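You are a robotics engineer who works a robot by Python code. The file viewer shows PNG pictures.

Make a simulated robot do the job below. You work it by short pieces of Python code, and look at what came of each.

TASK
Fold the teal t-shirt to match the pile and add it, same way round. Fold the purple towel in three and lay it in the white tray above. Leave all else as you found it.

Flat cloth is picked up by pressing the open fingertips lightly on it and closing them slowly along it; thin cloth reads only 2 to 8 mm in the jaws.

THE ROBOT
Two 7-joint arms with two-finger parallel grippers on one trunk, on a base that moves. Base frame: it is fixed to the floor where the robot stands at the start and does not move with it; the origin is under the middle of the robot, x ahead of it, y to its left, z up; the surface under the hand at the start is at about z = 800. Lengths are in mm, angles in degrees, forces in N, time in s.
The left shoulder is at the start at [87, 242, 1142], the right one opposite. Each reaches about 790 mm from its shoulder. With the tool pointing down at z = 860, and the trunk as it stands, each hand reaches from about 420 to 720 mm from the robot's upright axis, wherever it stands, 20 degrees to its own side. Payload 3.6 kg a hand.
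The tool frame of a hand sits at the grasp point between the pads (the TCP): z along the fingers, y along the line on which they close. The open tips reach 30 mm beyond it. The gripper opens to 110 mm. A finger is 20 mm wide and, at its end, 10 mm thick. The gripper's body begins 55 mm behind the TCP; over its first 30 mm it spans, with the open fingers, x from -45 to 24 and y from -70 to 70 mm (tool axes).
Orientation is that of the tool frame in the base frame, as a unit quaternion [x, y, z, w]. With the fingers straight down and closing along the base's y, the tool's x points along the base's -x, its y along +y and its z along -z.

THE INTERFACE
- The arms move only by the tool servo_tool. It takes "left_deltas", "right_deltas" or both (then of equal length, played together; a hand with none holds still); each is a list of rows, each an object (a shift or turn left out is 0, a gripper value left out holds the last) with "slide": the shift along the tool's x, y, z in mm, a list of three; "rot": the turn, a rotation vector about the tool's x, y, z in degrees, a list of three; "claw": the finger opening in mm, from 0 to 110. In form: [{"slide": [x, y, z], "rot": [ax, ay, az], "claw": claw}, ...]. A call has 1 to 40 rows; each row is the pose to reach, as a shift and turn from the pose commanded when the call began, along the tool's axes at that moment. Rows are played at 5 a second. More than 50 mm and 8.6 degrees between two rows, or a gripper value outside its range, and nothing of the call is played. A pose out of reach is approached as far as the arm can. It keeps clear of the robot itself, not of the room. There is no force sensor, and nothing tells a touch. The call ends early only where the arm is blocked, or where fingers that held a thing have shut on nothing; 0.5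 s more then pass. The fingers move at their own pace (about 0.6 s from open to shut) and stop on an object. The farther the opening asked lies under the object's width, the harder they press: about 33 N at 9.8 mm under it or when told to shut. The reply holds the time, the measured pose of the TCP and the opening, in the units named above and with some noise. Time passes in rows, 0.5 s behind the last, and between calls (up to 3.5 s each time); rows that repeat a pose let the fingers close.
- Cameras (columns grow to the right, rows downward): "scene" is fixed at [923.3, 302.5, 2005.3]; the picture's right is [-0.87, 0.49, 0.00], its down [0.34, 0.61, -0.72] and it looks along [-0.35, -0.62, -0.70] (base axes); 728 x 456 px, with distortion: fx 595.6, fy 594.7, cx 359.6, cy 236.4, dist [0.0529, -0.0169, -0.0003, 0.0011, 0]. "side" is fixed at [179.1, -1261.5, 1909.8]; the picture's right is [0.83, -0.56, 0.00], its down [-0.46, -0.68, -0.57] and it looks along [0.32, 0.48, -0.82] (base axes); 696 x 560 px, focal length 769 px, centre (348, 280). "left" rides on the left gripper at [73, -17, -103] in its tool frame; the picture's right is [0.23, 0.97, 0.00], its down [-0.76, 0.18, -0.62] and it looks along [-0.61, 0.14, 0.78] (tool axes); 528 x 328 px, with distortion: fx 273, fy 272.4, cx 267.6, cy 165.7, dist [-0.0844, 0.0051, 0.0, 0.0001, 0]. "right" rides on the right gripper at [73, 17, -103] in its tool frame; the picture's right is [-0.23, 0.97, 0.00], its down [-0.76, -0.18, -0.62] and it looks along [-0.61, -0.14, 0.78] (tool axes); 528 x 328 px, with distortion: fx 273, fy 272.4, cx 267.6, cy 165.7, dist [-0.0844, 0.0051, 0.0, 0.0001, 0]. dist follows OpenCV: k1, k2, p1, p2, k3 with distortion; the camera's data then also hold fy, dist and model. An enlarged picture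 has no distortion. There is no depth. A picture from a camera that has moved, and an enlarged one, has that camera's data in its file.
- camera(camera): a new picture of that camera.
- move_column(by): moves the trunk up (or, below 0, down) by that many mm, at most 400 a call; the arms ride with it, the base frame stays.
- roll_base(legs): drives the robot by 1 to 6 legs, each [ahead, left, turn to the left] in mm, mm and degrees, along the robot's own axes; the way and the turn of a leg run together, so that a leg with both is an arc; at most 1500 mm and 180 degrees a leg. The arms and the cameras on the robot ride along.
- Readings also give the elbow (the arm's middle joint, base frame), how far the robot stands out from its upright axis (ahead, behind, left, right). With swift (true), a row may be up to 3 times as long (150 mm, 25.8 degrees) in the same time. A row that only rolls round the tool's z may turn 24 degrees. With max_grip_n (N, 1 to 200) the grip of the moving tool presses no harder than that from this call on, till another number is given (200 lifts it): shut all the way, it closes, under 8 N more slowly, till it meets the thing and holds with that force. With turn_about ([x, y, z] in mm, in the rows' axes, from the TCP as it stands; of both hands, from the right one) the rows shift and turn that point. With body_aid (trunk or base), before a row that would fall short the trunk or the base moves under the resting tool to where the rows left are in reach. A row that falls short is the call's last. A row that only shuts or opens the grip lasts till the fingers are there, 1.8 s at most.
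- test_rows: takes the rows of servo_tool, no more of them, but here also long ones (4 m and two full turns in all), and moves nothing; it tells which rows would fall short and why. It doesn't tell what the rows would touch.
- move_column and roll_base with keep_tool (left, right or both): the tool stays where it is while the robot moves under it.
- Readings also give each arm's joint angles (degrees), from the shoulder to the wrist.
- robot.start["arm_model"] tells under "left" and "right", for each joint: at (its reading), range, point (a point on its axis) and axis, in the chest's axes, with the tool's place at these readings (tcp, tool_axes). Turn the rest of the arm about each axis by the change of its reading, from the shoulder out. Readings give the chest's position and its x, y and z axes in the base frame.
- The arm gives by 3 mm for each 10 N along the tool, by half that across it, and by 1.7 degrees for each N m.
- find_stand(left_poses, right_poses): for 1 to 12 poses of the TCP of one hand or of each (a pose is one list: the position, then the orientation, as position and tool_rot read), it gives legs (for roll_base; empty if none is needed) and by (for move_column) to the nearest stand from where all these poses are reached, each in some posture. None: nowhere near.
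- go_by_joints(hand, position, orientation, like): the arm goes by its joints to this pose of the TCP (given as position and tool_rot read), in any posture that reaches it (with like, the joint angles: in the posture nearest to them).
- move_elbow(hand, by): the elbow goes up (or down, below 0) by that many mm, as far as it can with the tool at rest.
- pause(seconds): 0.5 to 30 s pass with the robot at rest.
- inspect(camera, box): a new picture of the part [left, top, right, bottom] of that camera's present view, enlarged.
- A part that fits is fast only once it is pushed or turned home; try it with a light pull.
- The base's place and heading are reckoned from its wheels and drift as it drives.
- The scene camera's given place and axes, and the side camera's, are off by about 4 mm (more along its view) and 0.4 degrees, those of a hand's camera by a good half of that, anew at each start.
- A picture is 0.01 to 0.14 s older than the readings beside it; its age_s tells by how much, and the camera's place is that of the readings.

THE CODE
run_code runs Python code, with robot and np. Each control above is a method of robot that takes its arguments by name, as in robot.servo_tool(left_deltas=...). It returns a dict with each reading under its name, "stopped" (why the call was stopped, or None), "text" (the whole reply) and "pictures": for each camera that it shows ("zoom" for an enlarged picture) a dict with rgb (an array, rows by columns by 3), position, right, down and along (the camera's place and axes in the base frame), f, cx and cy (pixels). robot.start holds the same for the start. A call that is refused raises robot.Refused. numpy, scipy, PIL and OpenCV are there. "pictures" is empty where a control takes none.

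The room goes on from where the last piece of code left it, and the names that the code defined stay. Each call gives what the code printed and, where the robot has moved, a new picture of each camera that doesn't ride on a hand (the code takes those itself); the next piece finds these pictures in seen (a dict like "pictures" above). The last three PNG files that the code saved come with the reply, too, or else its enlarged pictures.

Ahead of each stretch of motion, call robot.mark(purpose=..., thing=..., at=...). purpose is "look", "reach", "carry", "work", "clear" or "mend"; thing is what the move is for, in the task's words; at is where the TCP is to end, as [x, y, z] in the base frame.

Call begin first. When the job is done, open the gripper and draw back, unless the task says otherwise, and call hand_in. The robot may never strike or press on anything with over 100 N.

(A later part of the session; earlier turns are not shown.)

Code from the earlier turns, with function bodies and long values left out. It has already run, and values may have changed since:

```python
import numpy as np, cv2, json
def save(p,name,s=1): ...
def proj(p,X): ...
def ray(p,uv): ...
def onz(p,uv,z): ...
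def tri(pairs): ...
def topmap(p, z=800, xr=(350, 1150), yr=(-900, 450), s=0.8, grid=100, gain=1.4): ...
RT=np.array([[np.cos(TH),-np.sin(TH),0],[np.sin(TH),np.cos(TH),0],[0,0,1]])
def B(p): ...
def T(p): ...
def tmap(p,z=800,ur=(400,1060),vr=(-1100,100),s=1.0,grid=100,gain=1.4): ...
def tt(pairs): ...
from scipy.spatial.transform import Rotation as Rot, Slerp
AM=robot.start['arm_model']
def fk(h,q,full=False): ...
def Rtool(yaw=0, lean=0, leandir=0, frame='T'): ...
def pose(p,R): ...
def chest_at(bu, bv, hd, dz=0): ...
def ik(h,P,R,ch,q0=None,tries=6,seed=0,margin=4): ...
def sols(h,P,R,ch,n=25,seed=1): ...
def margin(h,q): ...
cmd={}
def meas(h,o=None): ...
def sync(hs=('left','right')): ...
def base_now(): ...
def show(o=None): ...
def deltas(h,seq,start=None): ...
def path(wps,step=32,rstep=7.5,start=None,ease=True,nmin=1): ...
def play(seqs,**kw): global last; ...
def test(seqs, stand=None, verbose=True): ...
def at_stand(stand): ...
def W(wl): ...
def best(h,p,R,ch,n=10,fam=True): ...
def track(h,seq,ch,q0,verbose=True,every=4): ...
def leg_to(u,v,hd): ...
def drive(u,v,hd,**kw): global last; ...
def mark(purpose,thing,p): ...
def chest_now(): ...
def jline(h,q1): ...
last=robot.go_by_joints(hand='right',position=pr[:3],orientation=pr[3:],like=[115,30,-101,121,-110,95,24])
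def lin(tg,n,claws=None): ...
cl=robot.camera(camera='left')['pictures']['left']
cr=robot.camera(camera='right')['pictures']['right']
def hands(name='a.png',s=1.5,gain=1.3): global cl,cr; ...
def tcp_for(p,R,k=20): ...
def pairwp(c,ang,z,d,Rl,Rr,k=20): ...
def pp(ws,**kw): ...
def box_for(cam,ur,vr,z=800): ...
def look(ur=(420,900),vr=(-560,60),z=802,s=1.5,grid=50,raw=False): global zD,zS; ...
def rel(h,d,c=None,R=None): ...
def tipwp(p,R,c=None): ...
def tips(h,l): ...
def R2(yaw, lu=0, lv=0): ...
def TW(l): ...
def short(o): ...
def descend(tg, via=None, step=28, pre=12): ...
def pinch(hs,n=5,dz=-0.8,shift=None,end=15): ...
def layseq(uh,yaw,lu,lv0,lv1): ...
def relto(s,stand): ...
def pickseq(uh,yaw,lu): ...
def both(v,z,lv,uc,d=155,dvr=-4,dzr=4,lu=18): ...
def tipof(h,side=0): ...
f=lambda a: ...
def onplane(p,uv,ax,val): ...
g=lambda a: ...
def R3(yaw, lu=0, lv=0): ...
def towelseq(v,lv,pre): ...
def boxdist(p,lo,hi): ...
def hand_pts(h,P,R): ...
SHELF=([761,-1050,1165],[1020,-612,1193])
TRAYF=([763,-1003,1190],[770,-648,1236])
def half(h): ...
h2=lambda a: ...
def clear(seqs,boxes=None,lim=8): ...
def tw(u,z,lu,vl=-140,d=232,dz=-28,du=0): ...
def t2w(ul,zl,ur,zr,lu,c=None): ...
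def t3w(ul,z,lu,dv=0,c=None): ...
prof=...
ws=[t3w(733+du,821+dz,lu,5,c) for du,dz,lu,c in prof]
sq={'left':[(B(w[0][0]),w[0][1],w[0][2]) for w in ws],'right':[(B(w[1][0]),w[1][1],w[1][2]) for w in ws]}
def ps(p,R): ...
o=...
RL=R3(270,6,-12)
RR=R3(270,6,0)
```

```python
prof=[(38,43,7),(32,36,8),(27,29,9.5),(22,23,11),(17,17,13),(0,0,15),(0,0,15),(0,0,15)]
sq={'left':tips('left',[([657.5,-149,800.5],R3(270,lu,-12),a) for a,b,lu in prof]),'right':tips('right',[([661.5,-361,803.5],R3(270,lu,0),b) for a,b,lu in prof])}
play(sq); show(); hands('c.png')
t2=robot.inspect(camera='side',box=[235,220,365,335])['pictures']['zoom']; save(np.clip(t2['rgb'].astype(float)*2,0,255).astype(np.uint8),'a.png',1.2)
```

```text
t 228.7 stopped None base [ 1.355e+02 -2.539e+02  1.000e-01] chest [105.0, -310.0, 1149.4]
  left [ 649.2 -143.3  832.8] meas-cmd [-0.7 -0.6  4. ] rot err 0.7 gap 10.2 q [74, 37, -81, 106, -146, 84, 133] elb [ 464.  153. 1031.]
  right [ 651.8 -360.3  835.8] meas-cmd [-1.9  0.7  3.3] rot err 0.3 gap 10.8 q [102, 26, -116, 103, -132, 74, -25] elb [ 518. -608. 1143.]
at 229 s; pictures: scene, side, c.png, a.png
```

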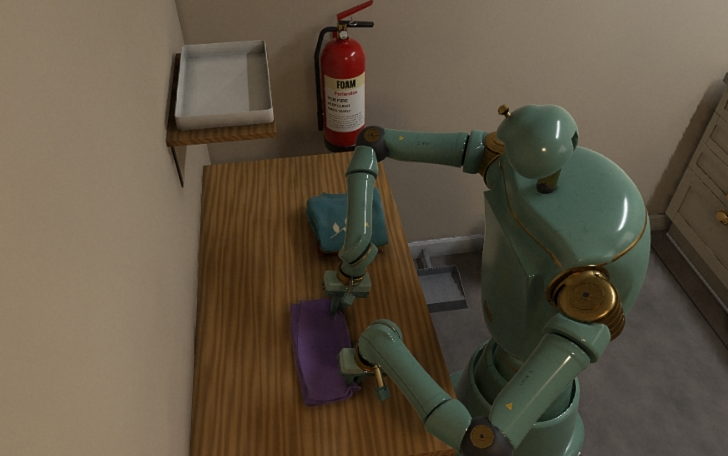

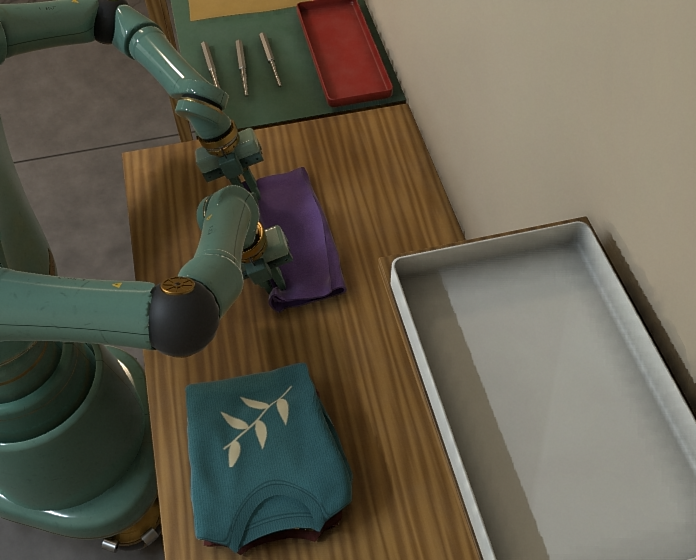

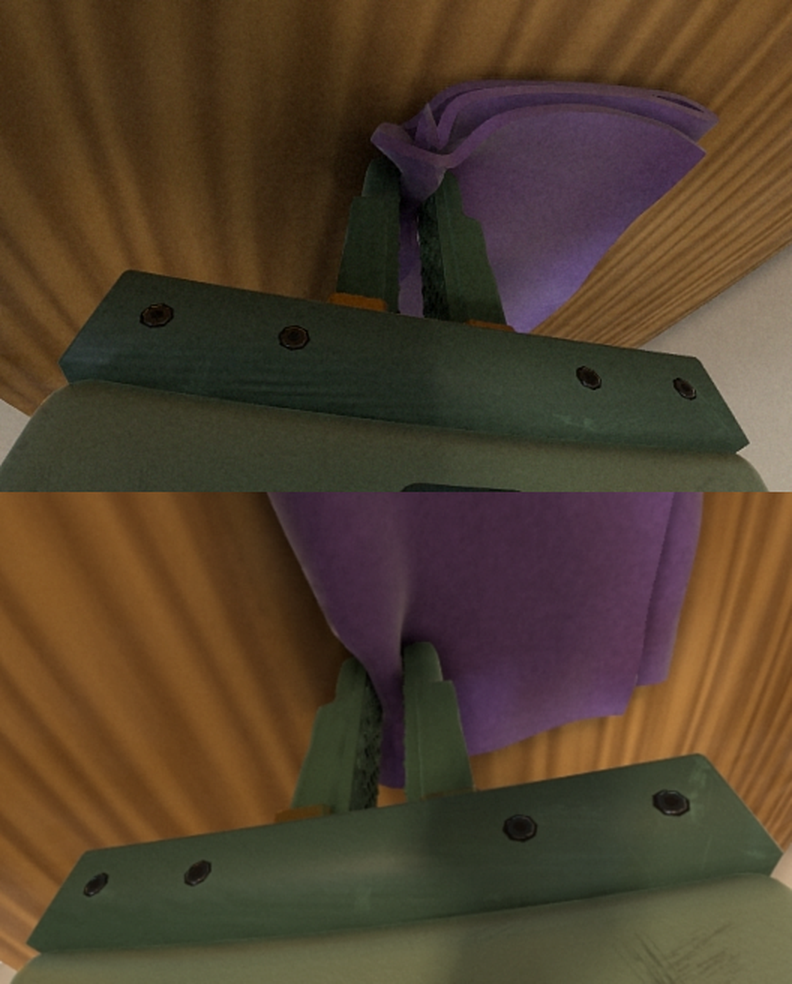

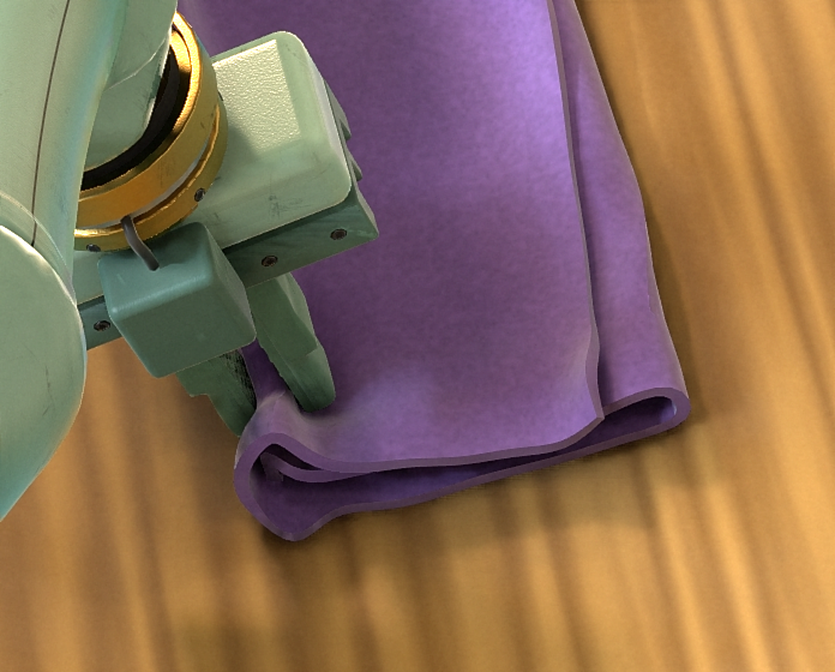

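```python
mark('carry','purple towel',[815,-712,1238])
def t4w(u,z,lu,vl=-149,du=3,c=None): return tipwp([u,vl,z],R3(270,lu,-12),c),tipwp([u+du,vl-212,z+3],R3(270,lu,0),c)
ws=[t4w(662,835,16),t4w(685,920,22),t4w(700,1060,32)]
sq=pp(ws,step=26); o=test(sq)
if 'short' not in o['text']:
    play(sq); show()
    if min(last['left_finger_gap'],last['right_finger_gap'])>5:
        last=robot.move_column(by=300); sync(); show(); print(last['chest axes'],last['stands out'],last['trunk travel left (down, up)']); hands('c.png')
```

```text
every row is in reach
t 231.6 stopped None base [ 1.355e+02 -2.539e+02  1.000e-01] chest [106.2, -310.5, 1149.0]
  left [ 683.6 -142.7 1085.4] meas-cmd [-0.8  0.1  0.5] rot err 0.2 gap 8.2 q [102, 38, -74, 112, -140, 101, 128] elb [ 486.  158. 1162.]
  right [ 686.7 -361.5 1087. ] meas-cmd [-0.4 -0.5 -1.4] rot err 0.4 gap 9.8 q [131, 30, -108, 108, -122, 87, -35] elb [ 476. -626. 1283.]
t 235.9 stopped None base [ 1.356e+02 -2.538e+02  1.000e-01] chest [48.5, -289.5, 1446.7]
  left [ 683.8 -142.3 1384.8] meas-cmd [0. 0. 0.] rot err 0.0 gap 8.2 q [89, 32, -70, 97, -142, 100, 118] elb [ 441.  131. 1447.]
  right [ 686.7 -361.5 1385.9] meas-cmd [0. 0. 0.] rot err 0.0 gap 9.8 q [118, 25, -108, 93, -120, 84, -44] elb [ 432. -604. 1571.]
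[[0.9402, -0.3402, -0.0136], [0.3403, 0.9403, 0.0], [0.0128, -0.0046, 0.9999]] [580.0, 290.0, 460.0, 420.0] [-561.0, 202.0]
at 237 s; pictures: scene, side, c.png
```

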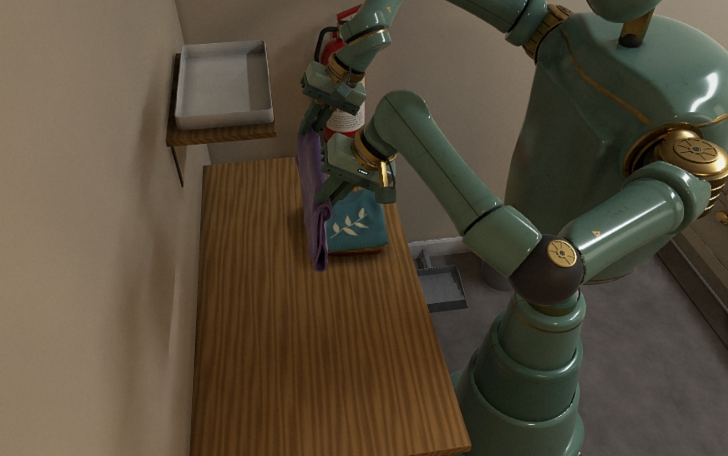

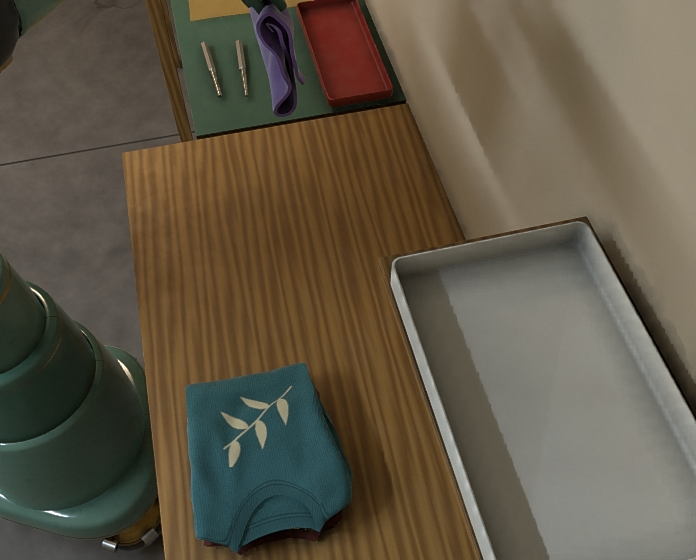

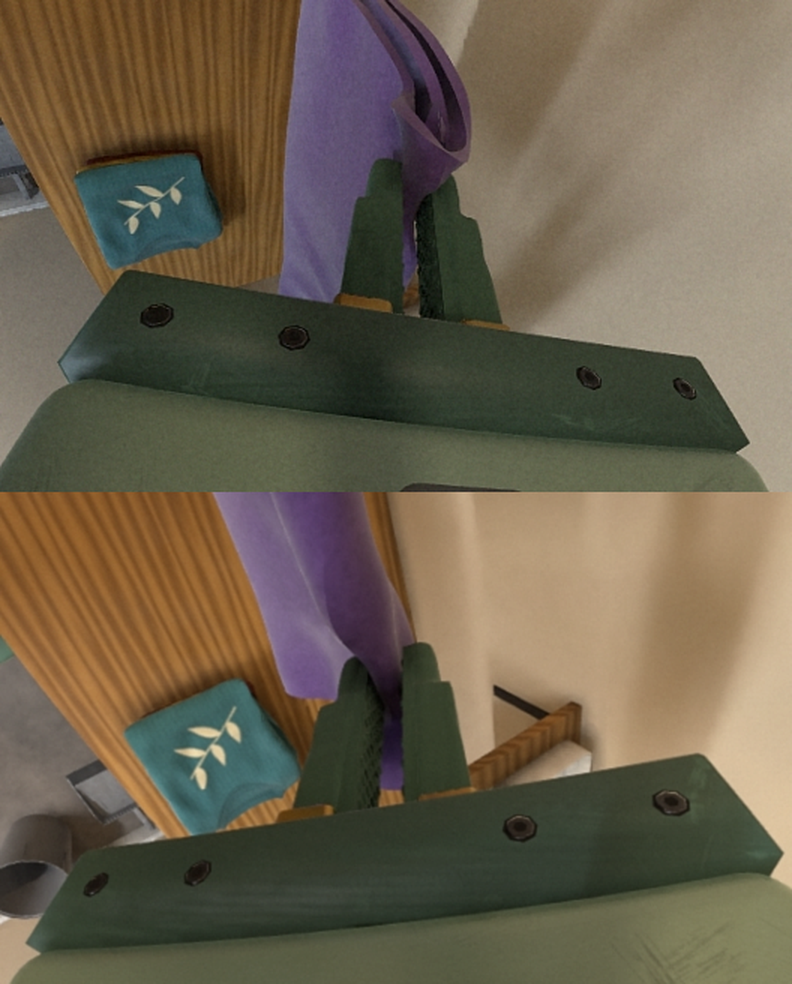

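```python
show()
```

```text
t 235.9 stopped None base [ 1.356e+02 -2.538e+02  1.000e-01] chest [48.5, -289.5, 1446.7]
  left [ 683.8 -142.3 1384.8] meas-cmd [0. 0. 0.] rot err 0.0 gap 8.2 q [89, 32, -70, 97, -142, 100, 118] elb [ 441.  131. 1447.]
  right [ 686.7 -361.5 1385.9] meas-cmd [0. 0. 0.] rot err 0.0 gap 9.8 q [118, 25, -108, 93, -120, 84, -44] elb [ 432. -604. 1571.]
at 237 s; pictures: none, as the robot has not moved
```

```python
sc=robot.camera(camera='scene')['pictures']['scene']; sd=robot.camera(camera='side')['pictures']['side']
save(np.clip(sc['rgb']*1.5,0,255).astype(np.uint8),'a.png',1.6); save(np.clip(sd['rgb']*1.4,0,255).astype(np.uint8),'b.png',1.5)
hands('c.png')
print(last['text'])
print(SHELF,TRAYF)
```

```text
time: 235.9
left_position: [593.9, -367.6, 1384.8]
left_tool_rot: [0.8, 0.524, 0.073, 0.284]
left_finger_gap: 8.2
left_joint angles: [88.8, 32.5, -69.8, 97.3, -142.4, 100.0, 117.7]
left_elbow: [459.0, -27.8, 1447.0]
right_position: [521.6, -574.6, 1385.9]
right_tool_rot: [0.79, 0.55, 0.154, 0.223]
right_finger_gap: 9.8
right_joint angles: [117.5, 25.1, -108.2, 93.0, -119.8, 83.5, -44.1]
right_elbow: [199.2, -715.0, 1570.9]
trunk travel left (down, up): [-561.0, 202.0]
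robot x, y, heading: [40.6, -284.9, -19.9]
stands out: [580.0, 290.0, 460.0, 420.0]
chest position: [48.5, -289.5, 1446.7]
chest axes: [[0.9402, -0.3402, -0.0136], [0.3403, 0.9403, 0.0], [0.0128, -0.0046, 0.9999]]
([761, -1050, 1165], [1020, -612, 1193]) ([763, -1003, 1190], [770, -648, 1236])
at 237 s; pictures: a.png, b.png, c.png
```

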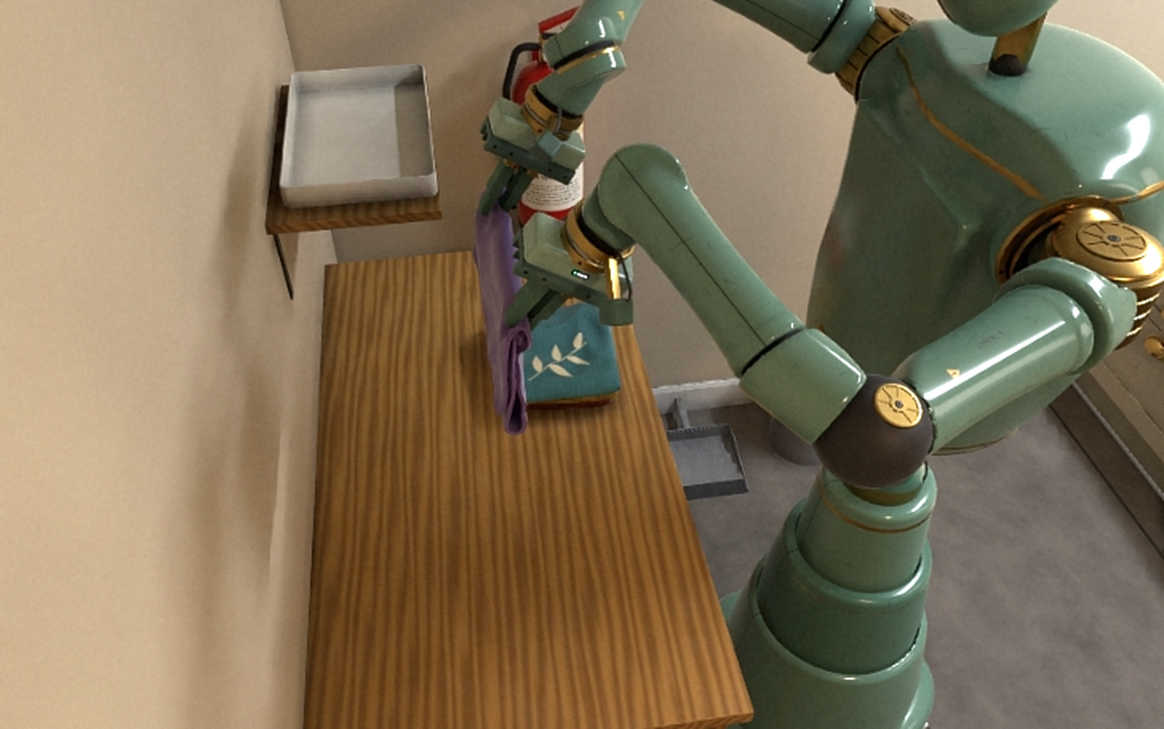

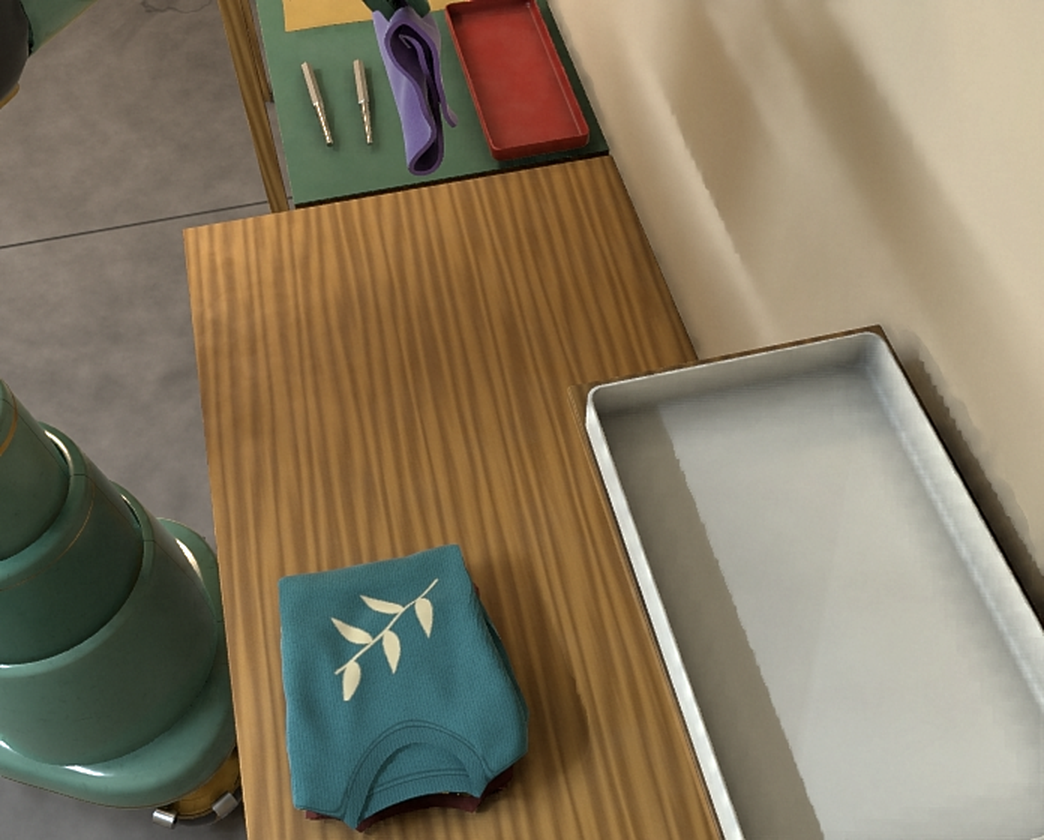

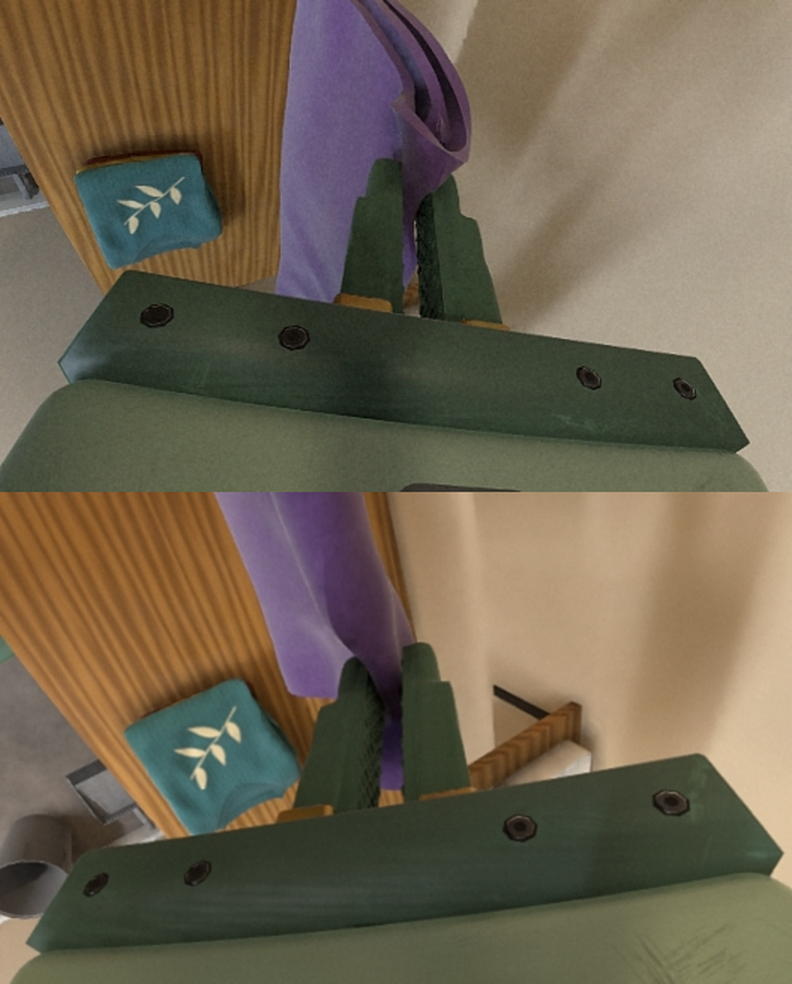

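```python
cp0,ca0=chest_now(); bu0,bv0,hd0=base_now()
Rb0=RT@Rot.from_euler('z',hd0,degrees=True).as_matrix()
CP2=Rb0.T@(cp0-B([bu0,bv0,0])); CA2=Rb0.T@ca0
print(CP2)
def chest2(bu,bv,hd,dz=0):
    Rb=RT@Rot.from_euler('z',hd,degrees=True).as_matrix()
    return B([bu,bv,0])+Rb@(CP2+[0,0,dz]), Rb@CA2
qn={h:np.array(last[h+'_joint angles']) for h in cmd}
VL=-730
def laypath(stand,lu_far=50,lu_end=30,dz=0,uf=945):
    st=at_stand(stand)
    st={h:(st[h][0]+[0,0,dz],st[h][1]) for h in st}
    ws=[t4w(850,1385,(32+lu_far)/2+4,VL),t4w(uf,1365,lu_far,VL),t4w(uf,1318,lu_far,VL),t4w(905,1268,(lu_far*2+lu_end)/3,VL),t4w(860,1232,(lu_far+2*lu_end)/3,VL),t4w(832,1212,lu_end,VL)]
    return pp(ws,start=st)
import itertools,time
t0=time.time()
for stand in [(230,-595,-15),(250,-595,-15),(230,-595,-25),(250,-595,-25),(230,-595,-5),(250,-595,-5)]:
    for dz in (0,80):
        for lf in (45,58):
            sq=laypath(stand,lf,dz=dz)
            r=[track(h,sq[h][::2]+[sq[h][-1]],chest2(*stand,dz),qn[h],verbose=False)[1:] for h in sq]
            print(stand,dz,lf,r)
print(time.time()-t0)
```

```text
[   8.99402213   -1.63632694 1446.7       ]
(230, -595, -15) 0 45 [(13, 0), (2, 46)]
(230, -595, -15) 0 58 [(4, 0), (39, 0)]
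(230, -595, -15) 80 45 [(8, 0), (2, 38)]
(230, -595, -15) 80 58 [(2, 0), (38, 0)]
(250, -595, -15) 0 45 [(11, 0), (32, 0)]
(250, -595, -15) 0 58 [(3, 0), (39, 0)]
(250, -595, -15) 80 45 [(6, 0), (35, 0)]
(250, -595, -15) 80 58 [(2, 0), (35, 0)]
(230, -595, -25) 0 45 [(11, 0), (19, 55)]
(230, -595, -25) 0 58 [(2, 0), (2, 30)]
(230, -595, -25) 80 45 [(4, 0), (2, 68)]
(230, -595, -25) 80 58 [(2, 7), (2, 42)]
(250, -595, -25) 0 45 [(9, 0), (15, 33)]
(250, -595, -25) 0 58 [(2, 0), (20, 0)]
(250, -595, -25) 80 45 [(4, 0), (20, 31)]
(250, -595, -25) 80 58 [(2, 8), (9, 1)]
(230, -595, -5) 0 45 [(2, 11), (39, 0)]
(230, -595, -5) 0 58 [(11, 0), (36, 0)]
(230, -595, -5) 80 45 [(2, 55), (38, 0)]
(230, -595, -5) 80 58 [(4, 0), (29, 0)]
(250, -595, -5) 0 45 [(9, 0), (39, 0)]
(250, -595, -5) 0 58 [(8, 0), (31, 0)]
(250, -595, -5) 80 45 [(10, 0), (38, 0)]
(250, -595, -5) 80 58 [(4, 0), (23, 0)]
11.337310791015625
at 237 s; pictures: none, as the robot has not moved
```

```python
t0=time.time()
for stand in [(235,-595,-8),(245,-595,-8),(235,-595,-12),(245,-595,-12),(245,-585,-10)]:
    for dz in (0,35):
        for lf in (46,52):
            sq=laypath(stand,lf,35,dz=dz,uf=940)
            r=[track(h,sq[h][::2]+[sq[h][-1]],chest2(*stand,dz),qn[h],verbose=False)[1:] for h in sq]
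            print(stand,dz,lf,r)
stand=(245,-595,-11); sq=laypath(stand,48,35,0,940)
for h in sq: track(h,sq[h],chest2(*stand,0),qn[h],every=2)
print(np.array(AM['left']['range']).tolist())
o=test(sq,stand)
clear(sq)
print({h:T(p[0]).round() for h,p in at_stand(stand).items()})
```

```text
(235, -595, -8) 0 46 [(15, 0), (39, 0)]
(235, -595, -8) 0 52 [(12, 0), (39, 0)]
(235, -595, -8) 35 46 [(12, 0), (39, 0)]
(235, -595, -8) 35 52 [(8, 0), (37, 0)]
(245, -595, -8) 0 46 [(15, 0), (39, 0)]
(245, -595, -8) 0 52 [(11, 0), (37, 0)]
(245, -595, -8) 35 46 [(12, 0), (37, 0)]
(245, -595, -8) 35 52 [(8, 0), (35, 0)]
(235, -595, -12) 0 46 [(14, 0), (37, 0)]
(235, -595, -12) 0 52 [(10, 0), (39, 0)]
(235, -595, -12) 35 46 [(11, 0), (39, 0)]
(235, -595, -12) 35 52 [(7, 0), (39, 0)]
(245, -595, -12) 0 46 [(13, 0), (39, 0)]
(245, -595, -12) 0 52 [(9, 0), (39, 0)]
(245, -595, -12) 35 46 [(10, 0), (39, 0)]
(245, -595, -12) 35 52 [(6, 0), (39, 0)]
(245, -585, -10) 0 46 [(14, 0), (39, 0)]
(245, -585, -10) 0 52 [(10, 0), (39, 0)]
(245, -585, -10) 35 46 [(11, 0), (39, 0)]
(245, -585, -10) 35 52 [(7, 0), (38, 0)]
   left 0 [ 805. -605. 1389.] [  91.   31.  -72.   96. -142.   99.  121.] el [ 622. -286. 1457.] 0
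   left 2 [ 812. -663. 1401.] [  96.   21.  -79.   89. -145.   95.  130.] el [ 629. -340. 1482.] 0
   left 4 [ 825. -711. 1406.] [ 100.   11.  -86.   80. -147.   92.  139.] el [ 626. -391. 1501.] 0
   left 6 [ 863. -729. 1402.] [ 101.    5.  -90.   68. -146.   83.  140.] el [ 621. -423. 1502.] 0
   left 8 [ 918. -724. 1380.] [  98.    2.  -92.   52. -141.   71.  136.] el [ 619. -444. 1486.] 0
   left 10 [ 911. -724. 1318.] [  94.    3.  -96.   56. -143.   67.  143.] el [ 623. -439. 1460.] 0
   left 12 [ 866. -724. 1273.] [  92.    6.  -99.   67. -145.   71.  151.] el [ 627. -421. 1447.] 0
   left 14 [ 823. -724. 1241.] [  90.    8.  -99.   75. -146.   75.  155.] el [ 628. -411. 1436.] 0
   left 15 [ 815. -724. 1236.] [  89.    8.  -99.   77. -146.   76.  155.] el [ 629. -410. 1434.] 0
   right 0 [ 770. -821. 1390.] [ 117.   27. -108.   93. -120.   82.  -46.] el [  464. -1004.  1568.] 0
   right 2 [ 796. -882. 1404.] [ 115.   34. -106.   89. -120.   76.  -57.] el [  446. -1036.  1553.] 0
   right 4 [ 822. -930. 1409.] [ 111.   38. -103.   83. -119.   68.  -67.] el [  437. -1055.  1533.] 0
   right 6 [ 868. -947. 1406.] [ 106.   34. -100.   70. -116.   61.  -75.] el [  458. -1038.  1516.] 0
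   right 8 [ 921. -942. 1384.] [ 100.   24.  -97.   51. -112.   55.  -82.] el [ 495. -994. 1492.] 0
   right 10 [ 913. -942. 1321.] [  95.   26.  -99.   55. -115.   51.  -77.] el [  493. -1003.  1465.] 0
   right 12 [ 868. -942. 1276.] [  94.   33. -102.   70. -121.   52.  -68.] el [  471. -1035.  1457.] 0
   right 14 [ 825. -942. 1245.] [  94.   38. -104.   79. -123.   56.  -65.] el [  453. -1056.  1453.] 0
   right 15 [ 818. -942. 1240.] [  93.   39. -104.   81. -124.   58.  -65.] el [  450. -1059.  1452.] 0
[[-66.0, 170.0], [-23.0, 147.0], [-147.0, 147.0], [2.0, 144.0], [-164.0, 164.0], [-164.0, 164.0], [-172.0, 172.0]]
every row is in reach
 clear {'shelf': {'left': 13, 'right': 16}, 'trayfront': {'left': 8, 'right': 16}, 'pile': {'left': 366, 'right': 396}, 'wall': {'left': 66, 'right': 63}}
{'left': array([ 804., -591., 1385.]), 'right': array([ 765., -807., 1386.])}
at 237 s; pictures: scene, side
```

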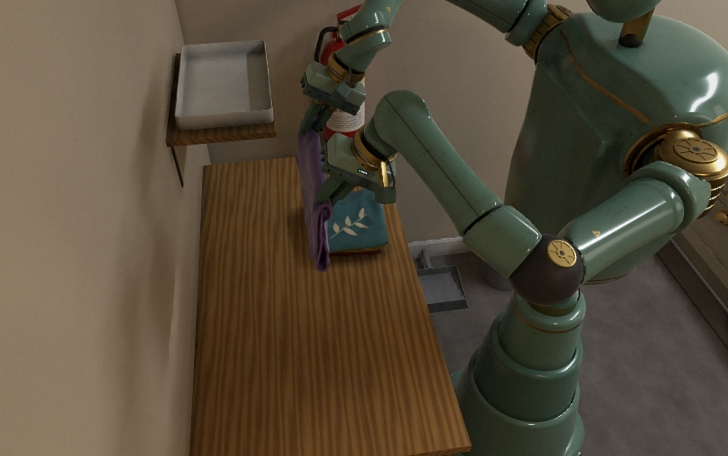

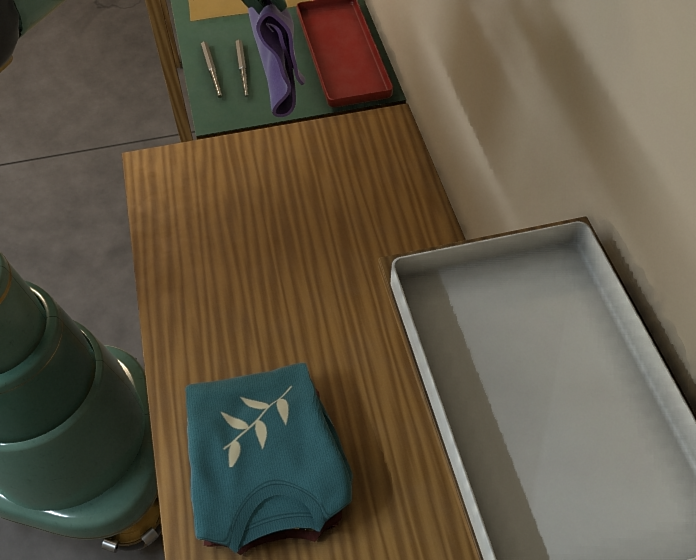

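```python
stand=(235,-592,-8)
e=at_stand(stand); print({h:T(p[0]).round() for h,p in e.items()})
mark('carry','purple towel',T(e['right'][0])+[0,0,30])
last=robot.move_column(by=30); sync(); show()
if not last['stopped']:
    drive(*stand)
hands('c.png')
```

```text
{'left': array([ 793., -559., 1385.]), 'right': array([ 765., -776., 1386.])}
t 238.1 stopped None base [ 1.356e+02 -2.538e+02  1.000e-01] chest [47.4, -289.2, 1476.6]
  left [ 684.2 -141.9 1414.5] meas-cmd [0. 0. 0.] rot err 0.0 gap 8.2 q [87, 32, -68, 97, -144, 102, 116] elb [ 441.  128. 1472.]
  right [ 687.7 -361.1 1416.1] meas-cmd [0. 0. 0.] rot err 0.0 gap 9.8 q [117, 25, -108, 92, -120, 84, -45] elb [ 430. -603. 1599.]
leg [ 122.6 -330.8   -8.1]
t 240.9 stopped None base [ 238.  -589.1   -8.1] chest [23.6, -639.1, 1476.7]
  left [ 792.8 -558.  1415.4] meas-cmd [0. 0. 0.] rot err 0.0 gap 8.2 q [87, 32, -68, 97, -144, 102, 116] elb [ 591. -254. 1473.]
  right [ 763.5 -775.1 1416.7] meas-cmd [0. 0. 0.] rot err 0.0 gap 9.2 q [117, 25, -108, 93, -120, 84, -45] elb [ 475. -977. 1600.]
at 242 s; pictures: scene, side, c.png
```

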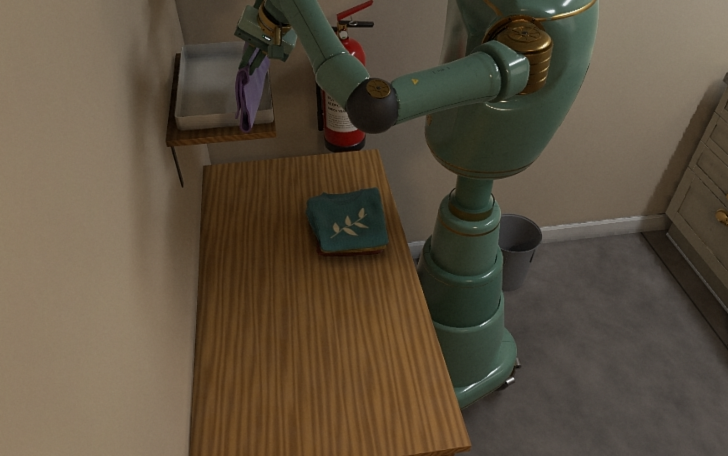

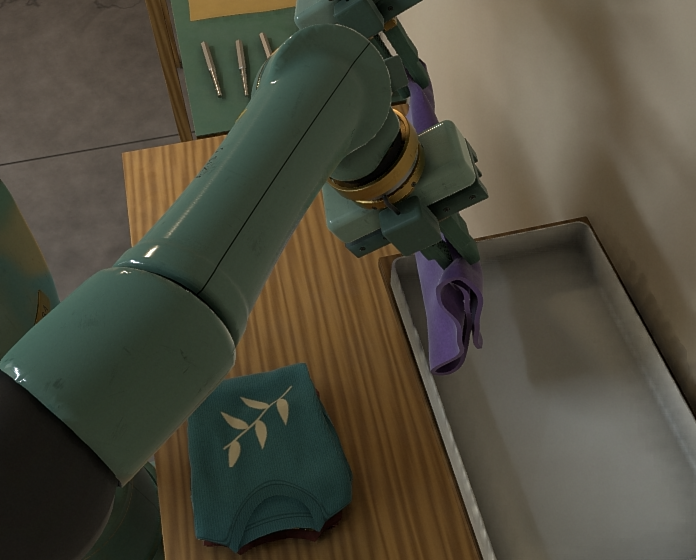

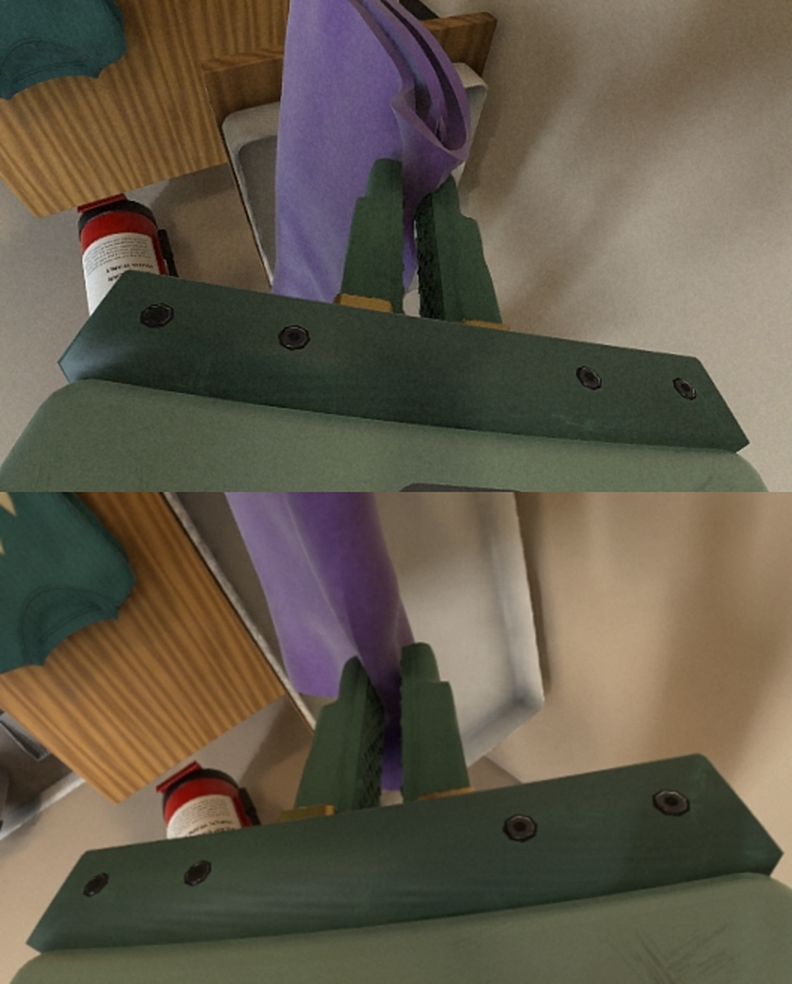

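```python
import cv2
save(np.hstack([tmap(cl,z=1234,ur=(720,1040),vr=(-1060,-580),s=1.6,grid=20,gain=1.3),tmap(cr,z=1234,ur=(720,1040),vr=(-1060,-580),s=1.6,grid=20,gain=1.3)]) if False else np.vstack([tmap(cl,z=1234,ur=(720,1040),vr=(-1060,-580),s=1.6,grid=50,gain=1.3),tmap(cr,z=1234,ur=(720,1040),vr=(-1060,-580),s=1.6,grid=50,gain=1.3)]),'c.png')
zS=robot.inspect(camera='scene',box=[160,10,320,150])['pictures']['zoom']; zD=robot.inspect(camera='side',box=[370,200,530,400])['pictures']['zoom']
save(np.clip(zS['rgb']*1.7,0,255).astype(np.uint8),'a.png',1.5); save(np.clip(zD['rgb']*1.6,0,255).astype(np.uint8),'b.png',1.3)
print(zS['rgb'].shape,zD['rgb'].shape)
for h in cmd: print(h,tipof(h))
```

```text
(453, 728, 3) (560, 696, 3)
left [ 564.76259189 -808.41335891 1390.50915236]
right [ 466.05808792 -997.03888055 1391.12891679]
at 242 s; pictures: c.png, a.png, b.png
```

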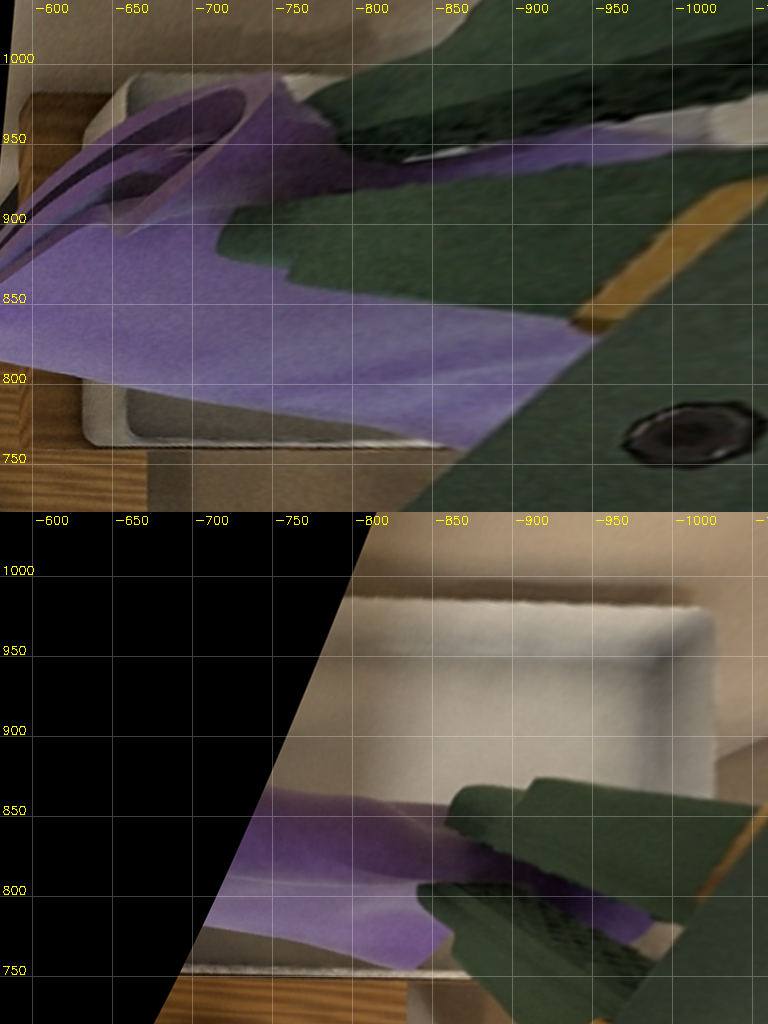

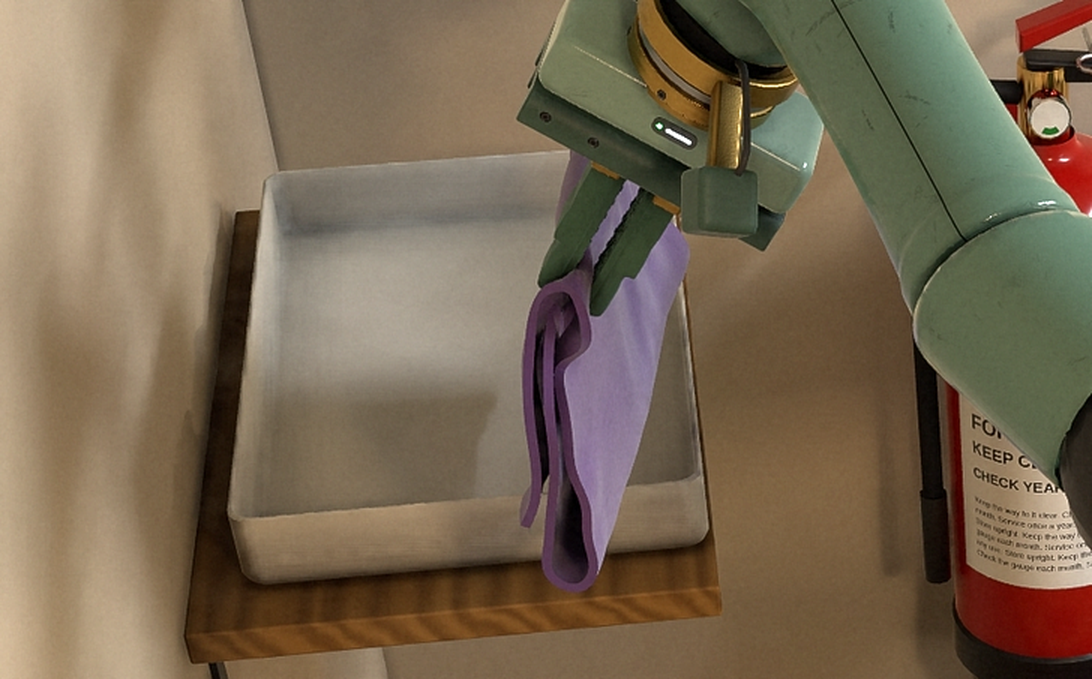

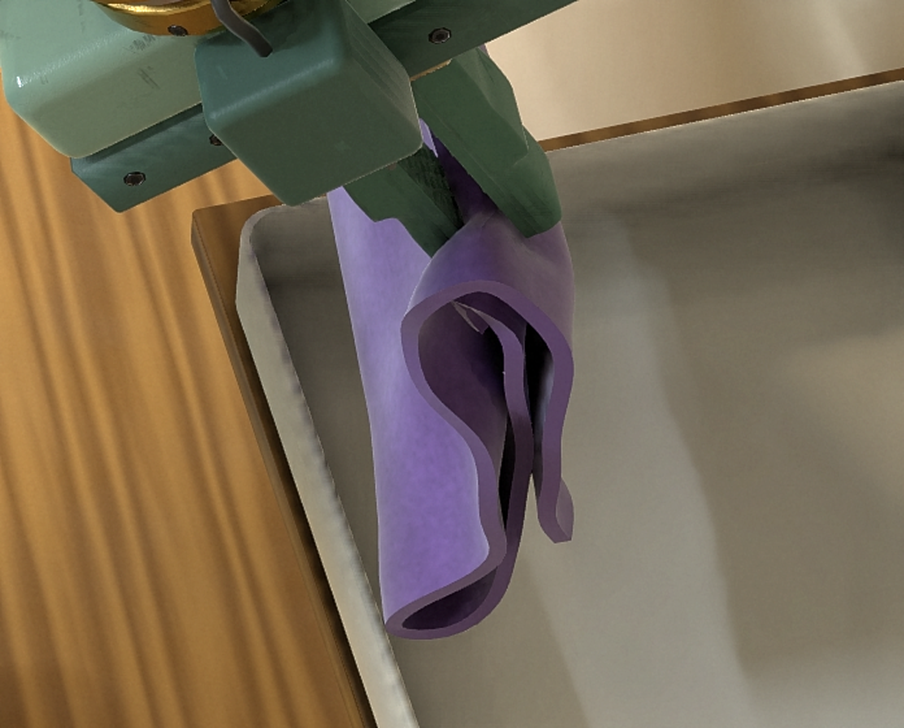

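```python
VL=-734; DU=-6
w=lambda u,z,lu,c=None,vl=None: t4w(u,z,lu,VL if vl is None else vl,DU,c)
mid=(tipwp([868,-668,1392],R3(266.5,38,-12)),tipwp([852,-879.5,1394],R3(266.5,38,0)))
# keep the present relative pose: first way point is half way, turned half way
for h in cmd: print(h,T(tipof(h)).round(1), np.degrees(Rot.from_matrix(cmd[h][1]@R3(262,32,-12 if h=='left' else 0).T).magnitude()).round(1), np.degrees(Rot.from_matrix(cmd[h][1]@R3(278,32,-12 if h=='left' else 0).T).magnitude()).round(1))
s1=pp([mid,w(938,1368,46)])
st={h:s1[h][-1][:2] for h in s1}
s2=pp([w(940,1326,45),w(922,1299,42),w(889,1266,36),w(860,1238,31),w(836,1213,30)],start=st,step=18)
al={h:s1[h]+s2[h] for h in s1}
qn={h:np.array(last[h+'_joint angles']) for h in cmd}
for h in al: print(track(h,al[h],chest_now(),qn[h],verbose=False))
test(al); clear(al)
def gapt(sq): return [round(np.linalg.norm((a[0]+30*a[1][:,2])-(b[0]+30*b[1][:,2])),1) for a,b in zip(sq['left'],sq['right'])]
print(gapt(s1),len(s1['left']),len(s2['left']))
print([T(a[0]+30*a[1][:,2]).round().tolist() for a in s1['left']])
```

```text
left [ 807.2 -566.5 1390.5] 4.9 15.7
right [ 779.  -777.5 1391.1] 4.7 15.9
(array([  86.93866832,   -1.44833815, -100.60781462,   58.4933933 ,
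       -132.56831937,   68.3081069 ,  146.14510027]), 12, 0)
(array([  89.8827814 ,   39.79117746, -102.45472   ,   75.06526134,
       -120.04280917,   60.1805069 ,  -71.90030657]), 40, 0)
every row is in reach
 clear {'shelf': {'left': 14, 'right': 18}, 'trayfront': {'left': 20, 'right': 33}, 'pile': {'left': 369, 'right': 398}, 'wall': {'left': 66, 'right': 72}}
[np.float64(212.8), np.float64(212.7), np.float64(212.5), np.float64(212.4), np.float64(212.2), np.float64(212.0), np.float64(212.0), np.float64(212.0), np.float64(212.1), np.float64(212.1)] 10 13
[[811.0, -576.0, 1391.0], [820.0, -594.0, 1391.0], [834.0, -618.0, 1391.0], [848.0, -640.0, 1392.0], [863.0, -661.0, 1392.0], [879.0, -682.0, 1391.0], [897.0, -701.0, 1386.0], [917.0, -718.0, 1378.0], [932.0, -729.0, 1371.0], [938.0, -734.0, 1368.0]]
at 242 s; pictures: scene, side
```

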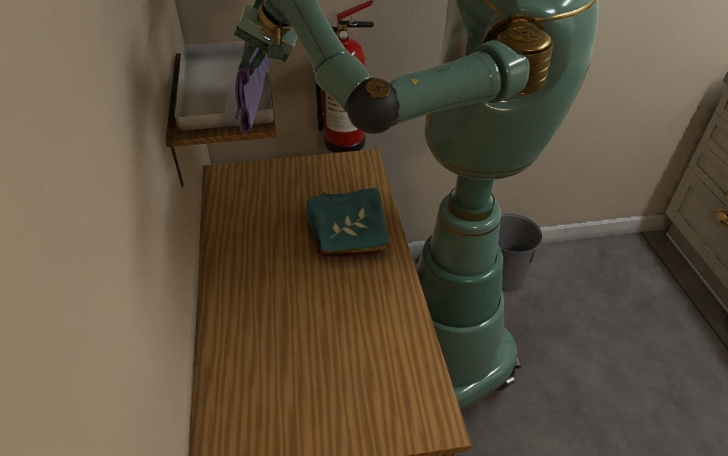

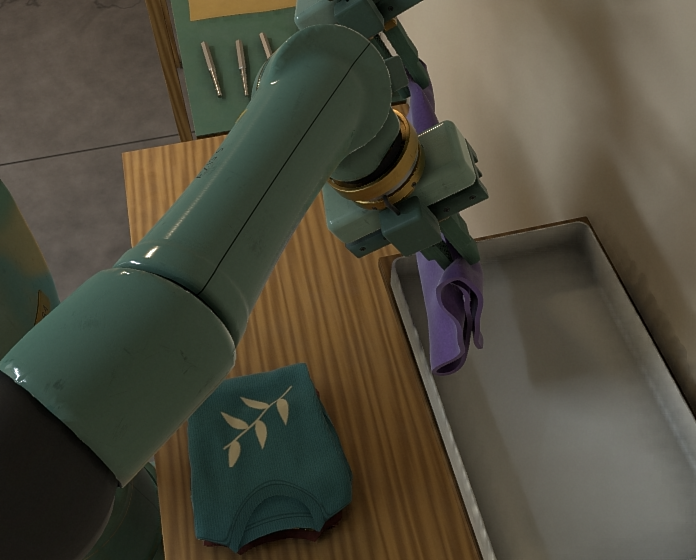

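```python
mark('carry','purple towel',T(s1['right'][-1][0]))
play(s1); show()
hands('c.png')
zS=robot.inspect(camera='scene',box=[140,0,300,150])['pictures']['zoom']; zD=robot.inspect(camera='side',box=[380,200,696,560])['pictures']['zoom']
save(np.clip(zS['rgb']*1.7,0,255).astype(np.uint8),'a.png',1.5); save(np.clip(zD['rgb']*1.6,0,255).astype(np.uint8),'b.png',1.3)
```

```text
t 245.4 stopped None base [ 238.  -588.8   -8.1] chest [24.3, -637.8, 1476.3]
  left [ 916.7 -726.4 1388.6] meas-cmd [-0.2  1.4  0.2] rot err 0.2 gap 7.8 q [93, -11, -82, 33, -144, 68, 124] elb [ 580. -482. 1492.]
  right [ 911.  -945.4 1392.4] meas-cmd [0.6 0.6 0.6] rot err 0.2 gap 9.0 q [100, 29, -101, 54, -110, 54, -82] elb [ 489. -997. 1519.]
at 246 s; pictures: scene, side, c.png, a.png, b.png
```

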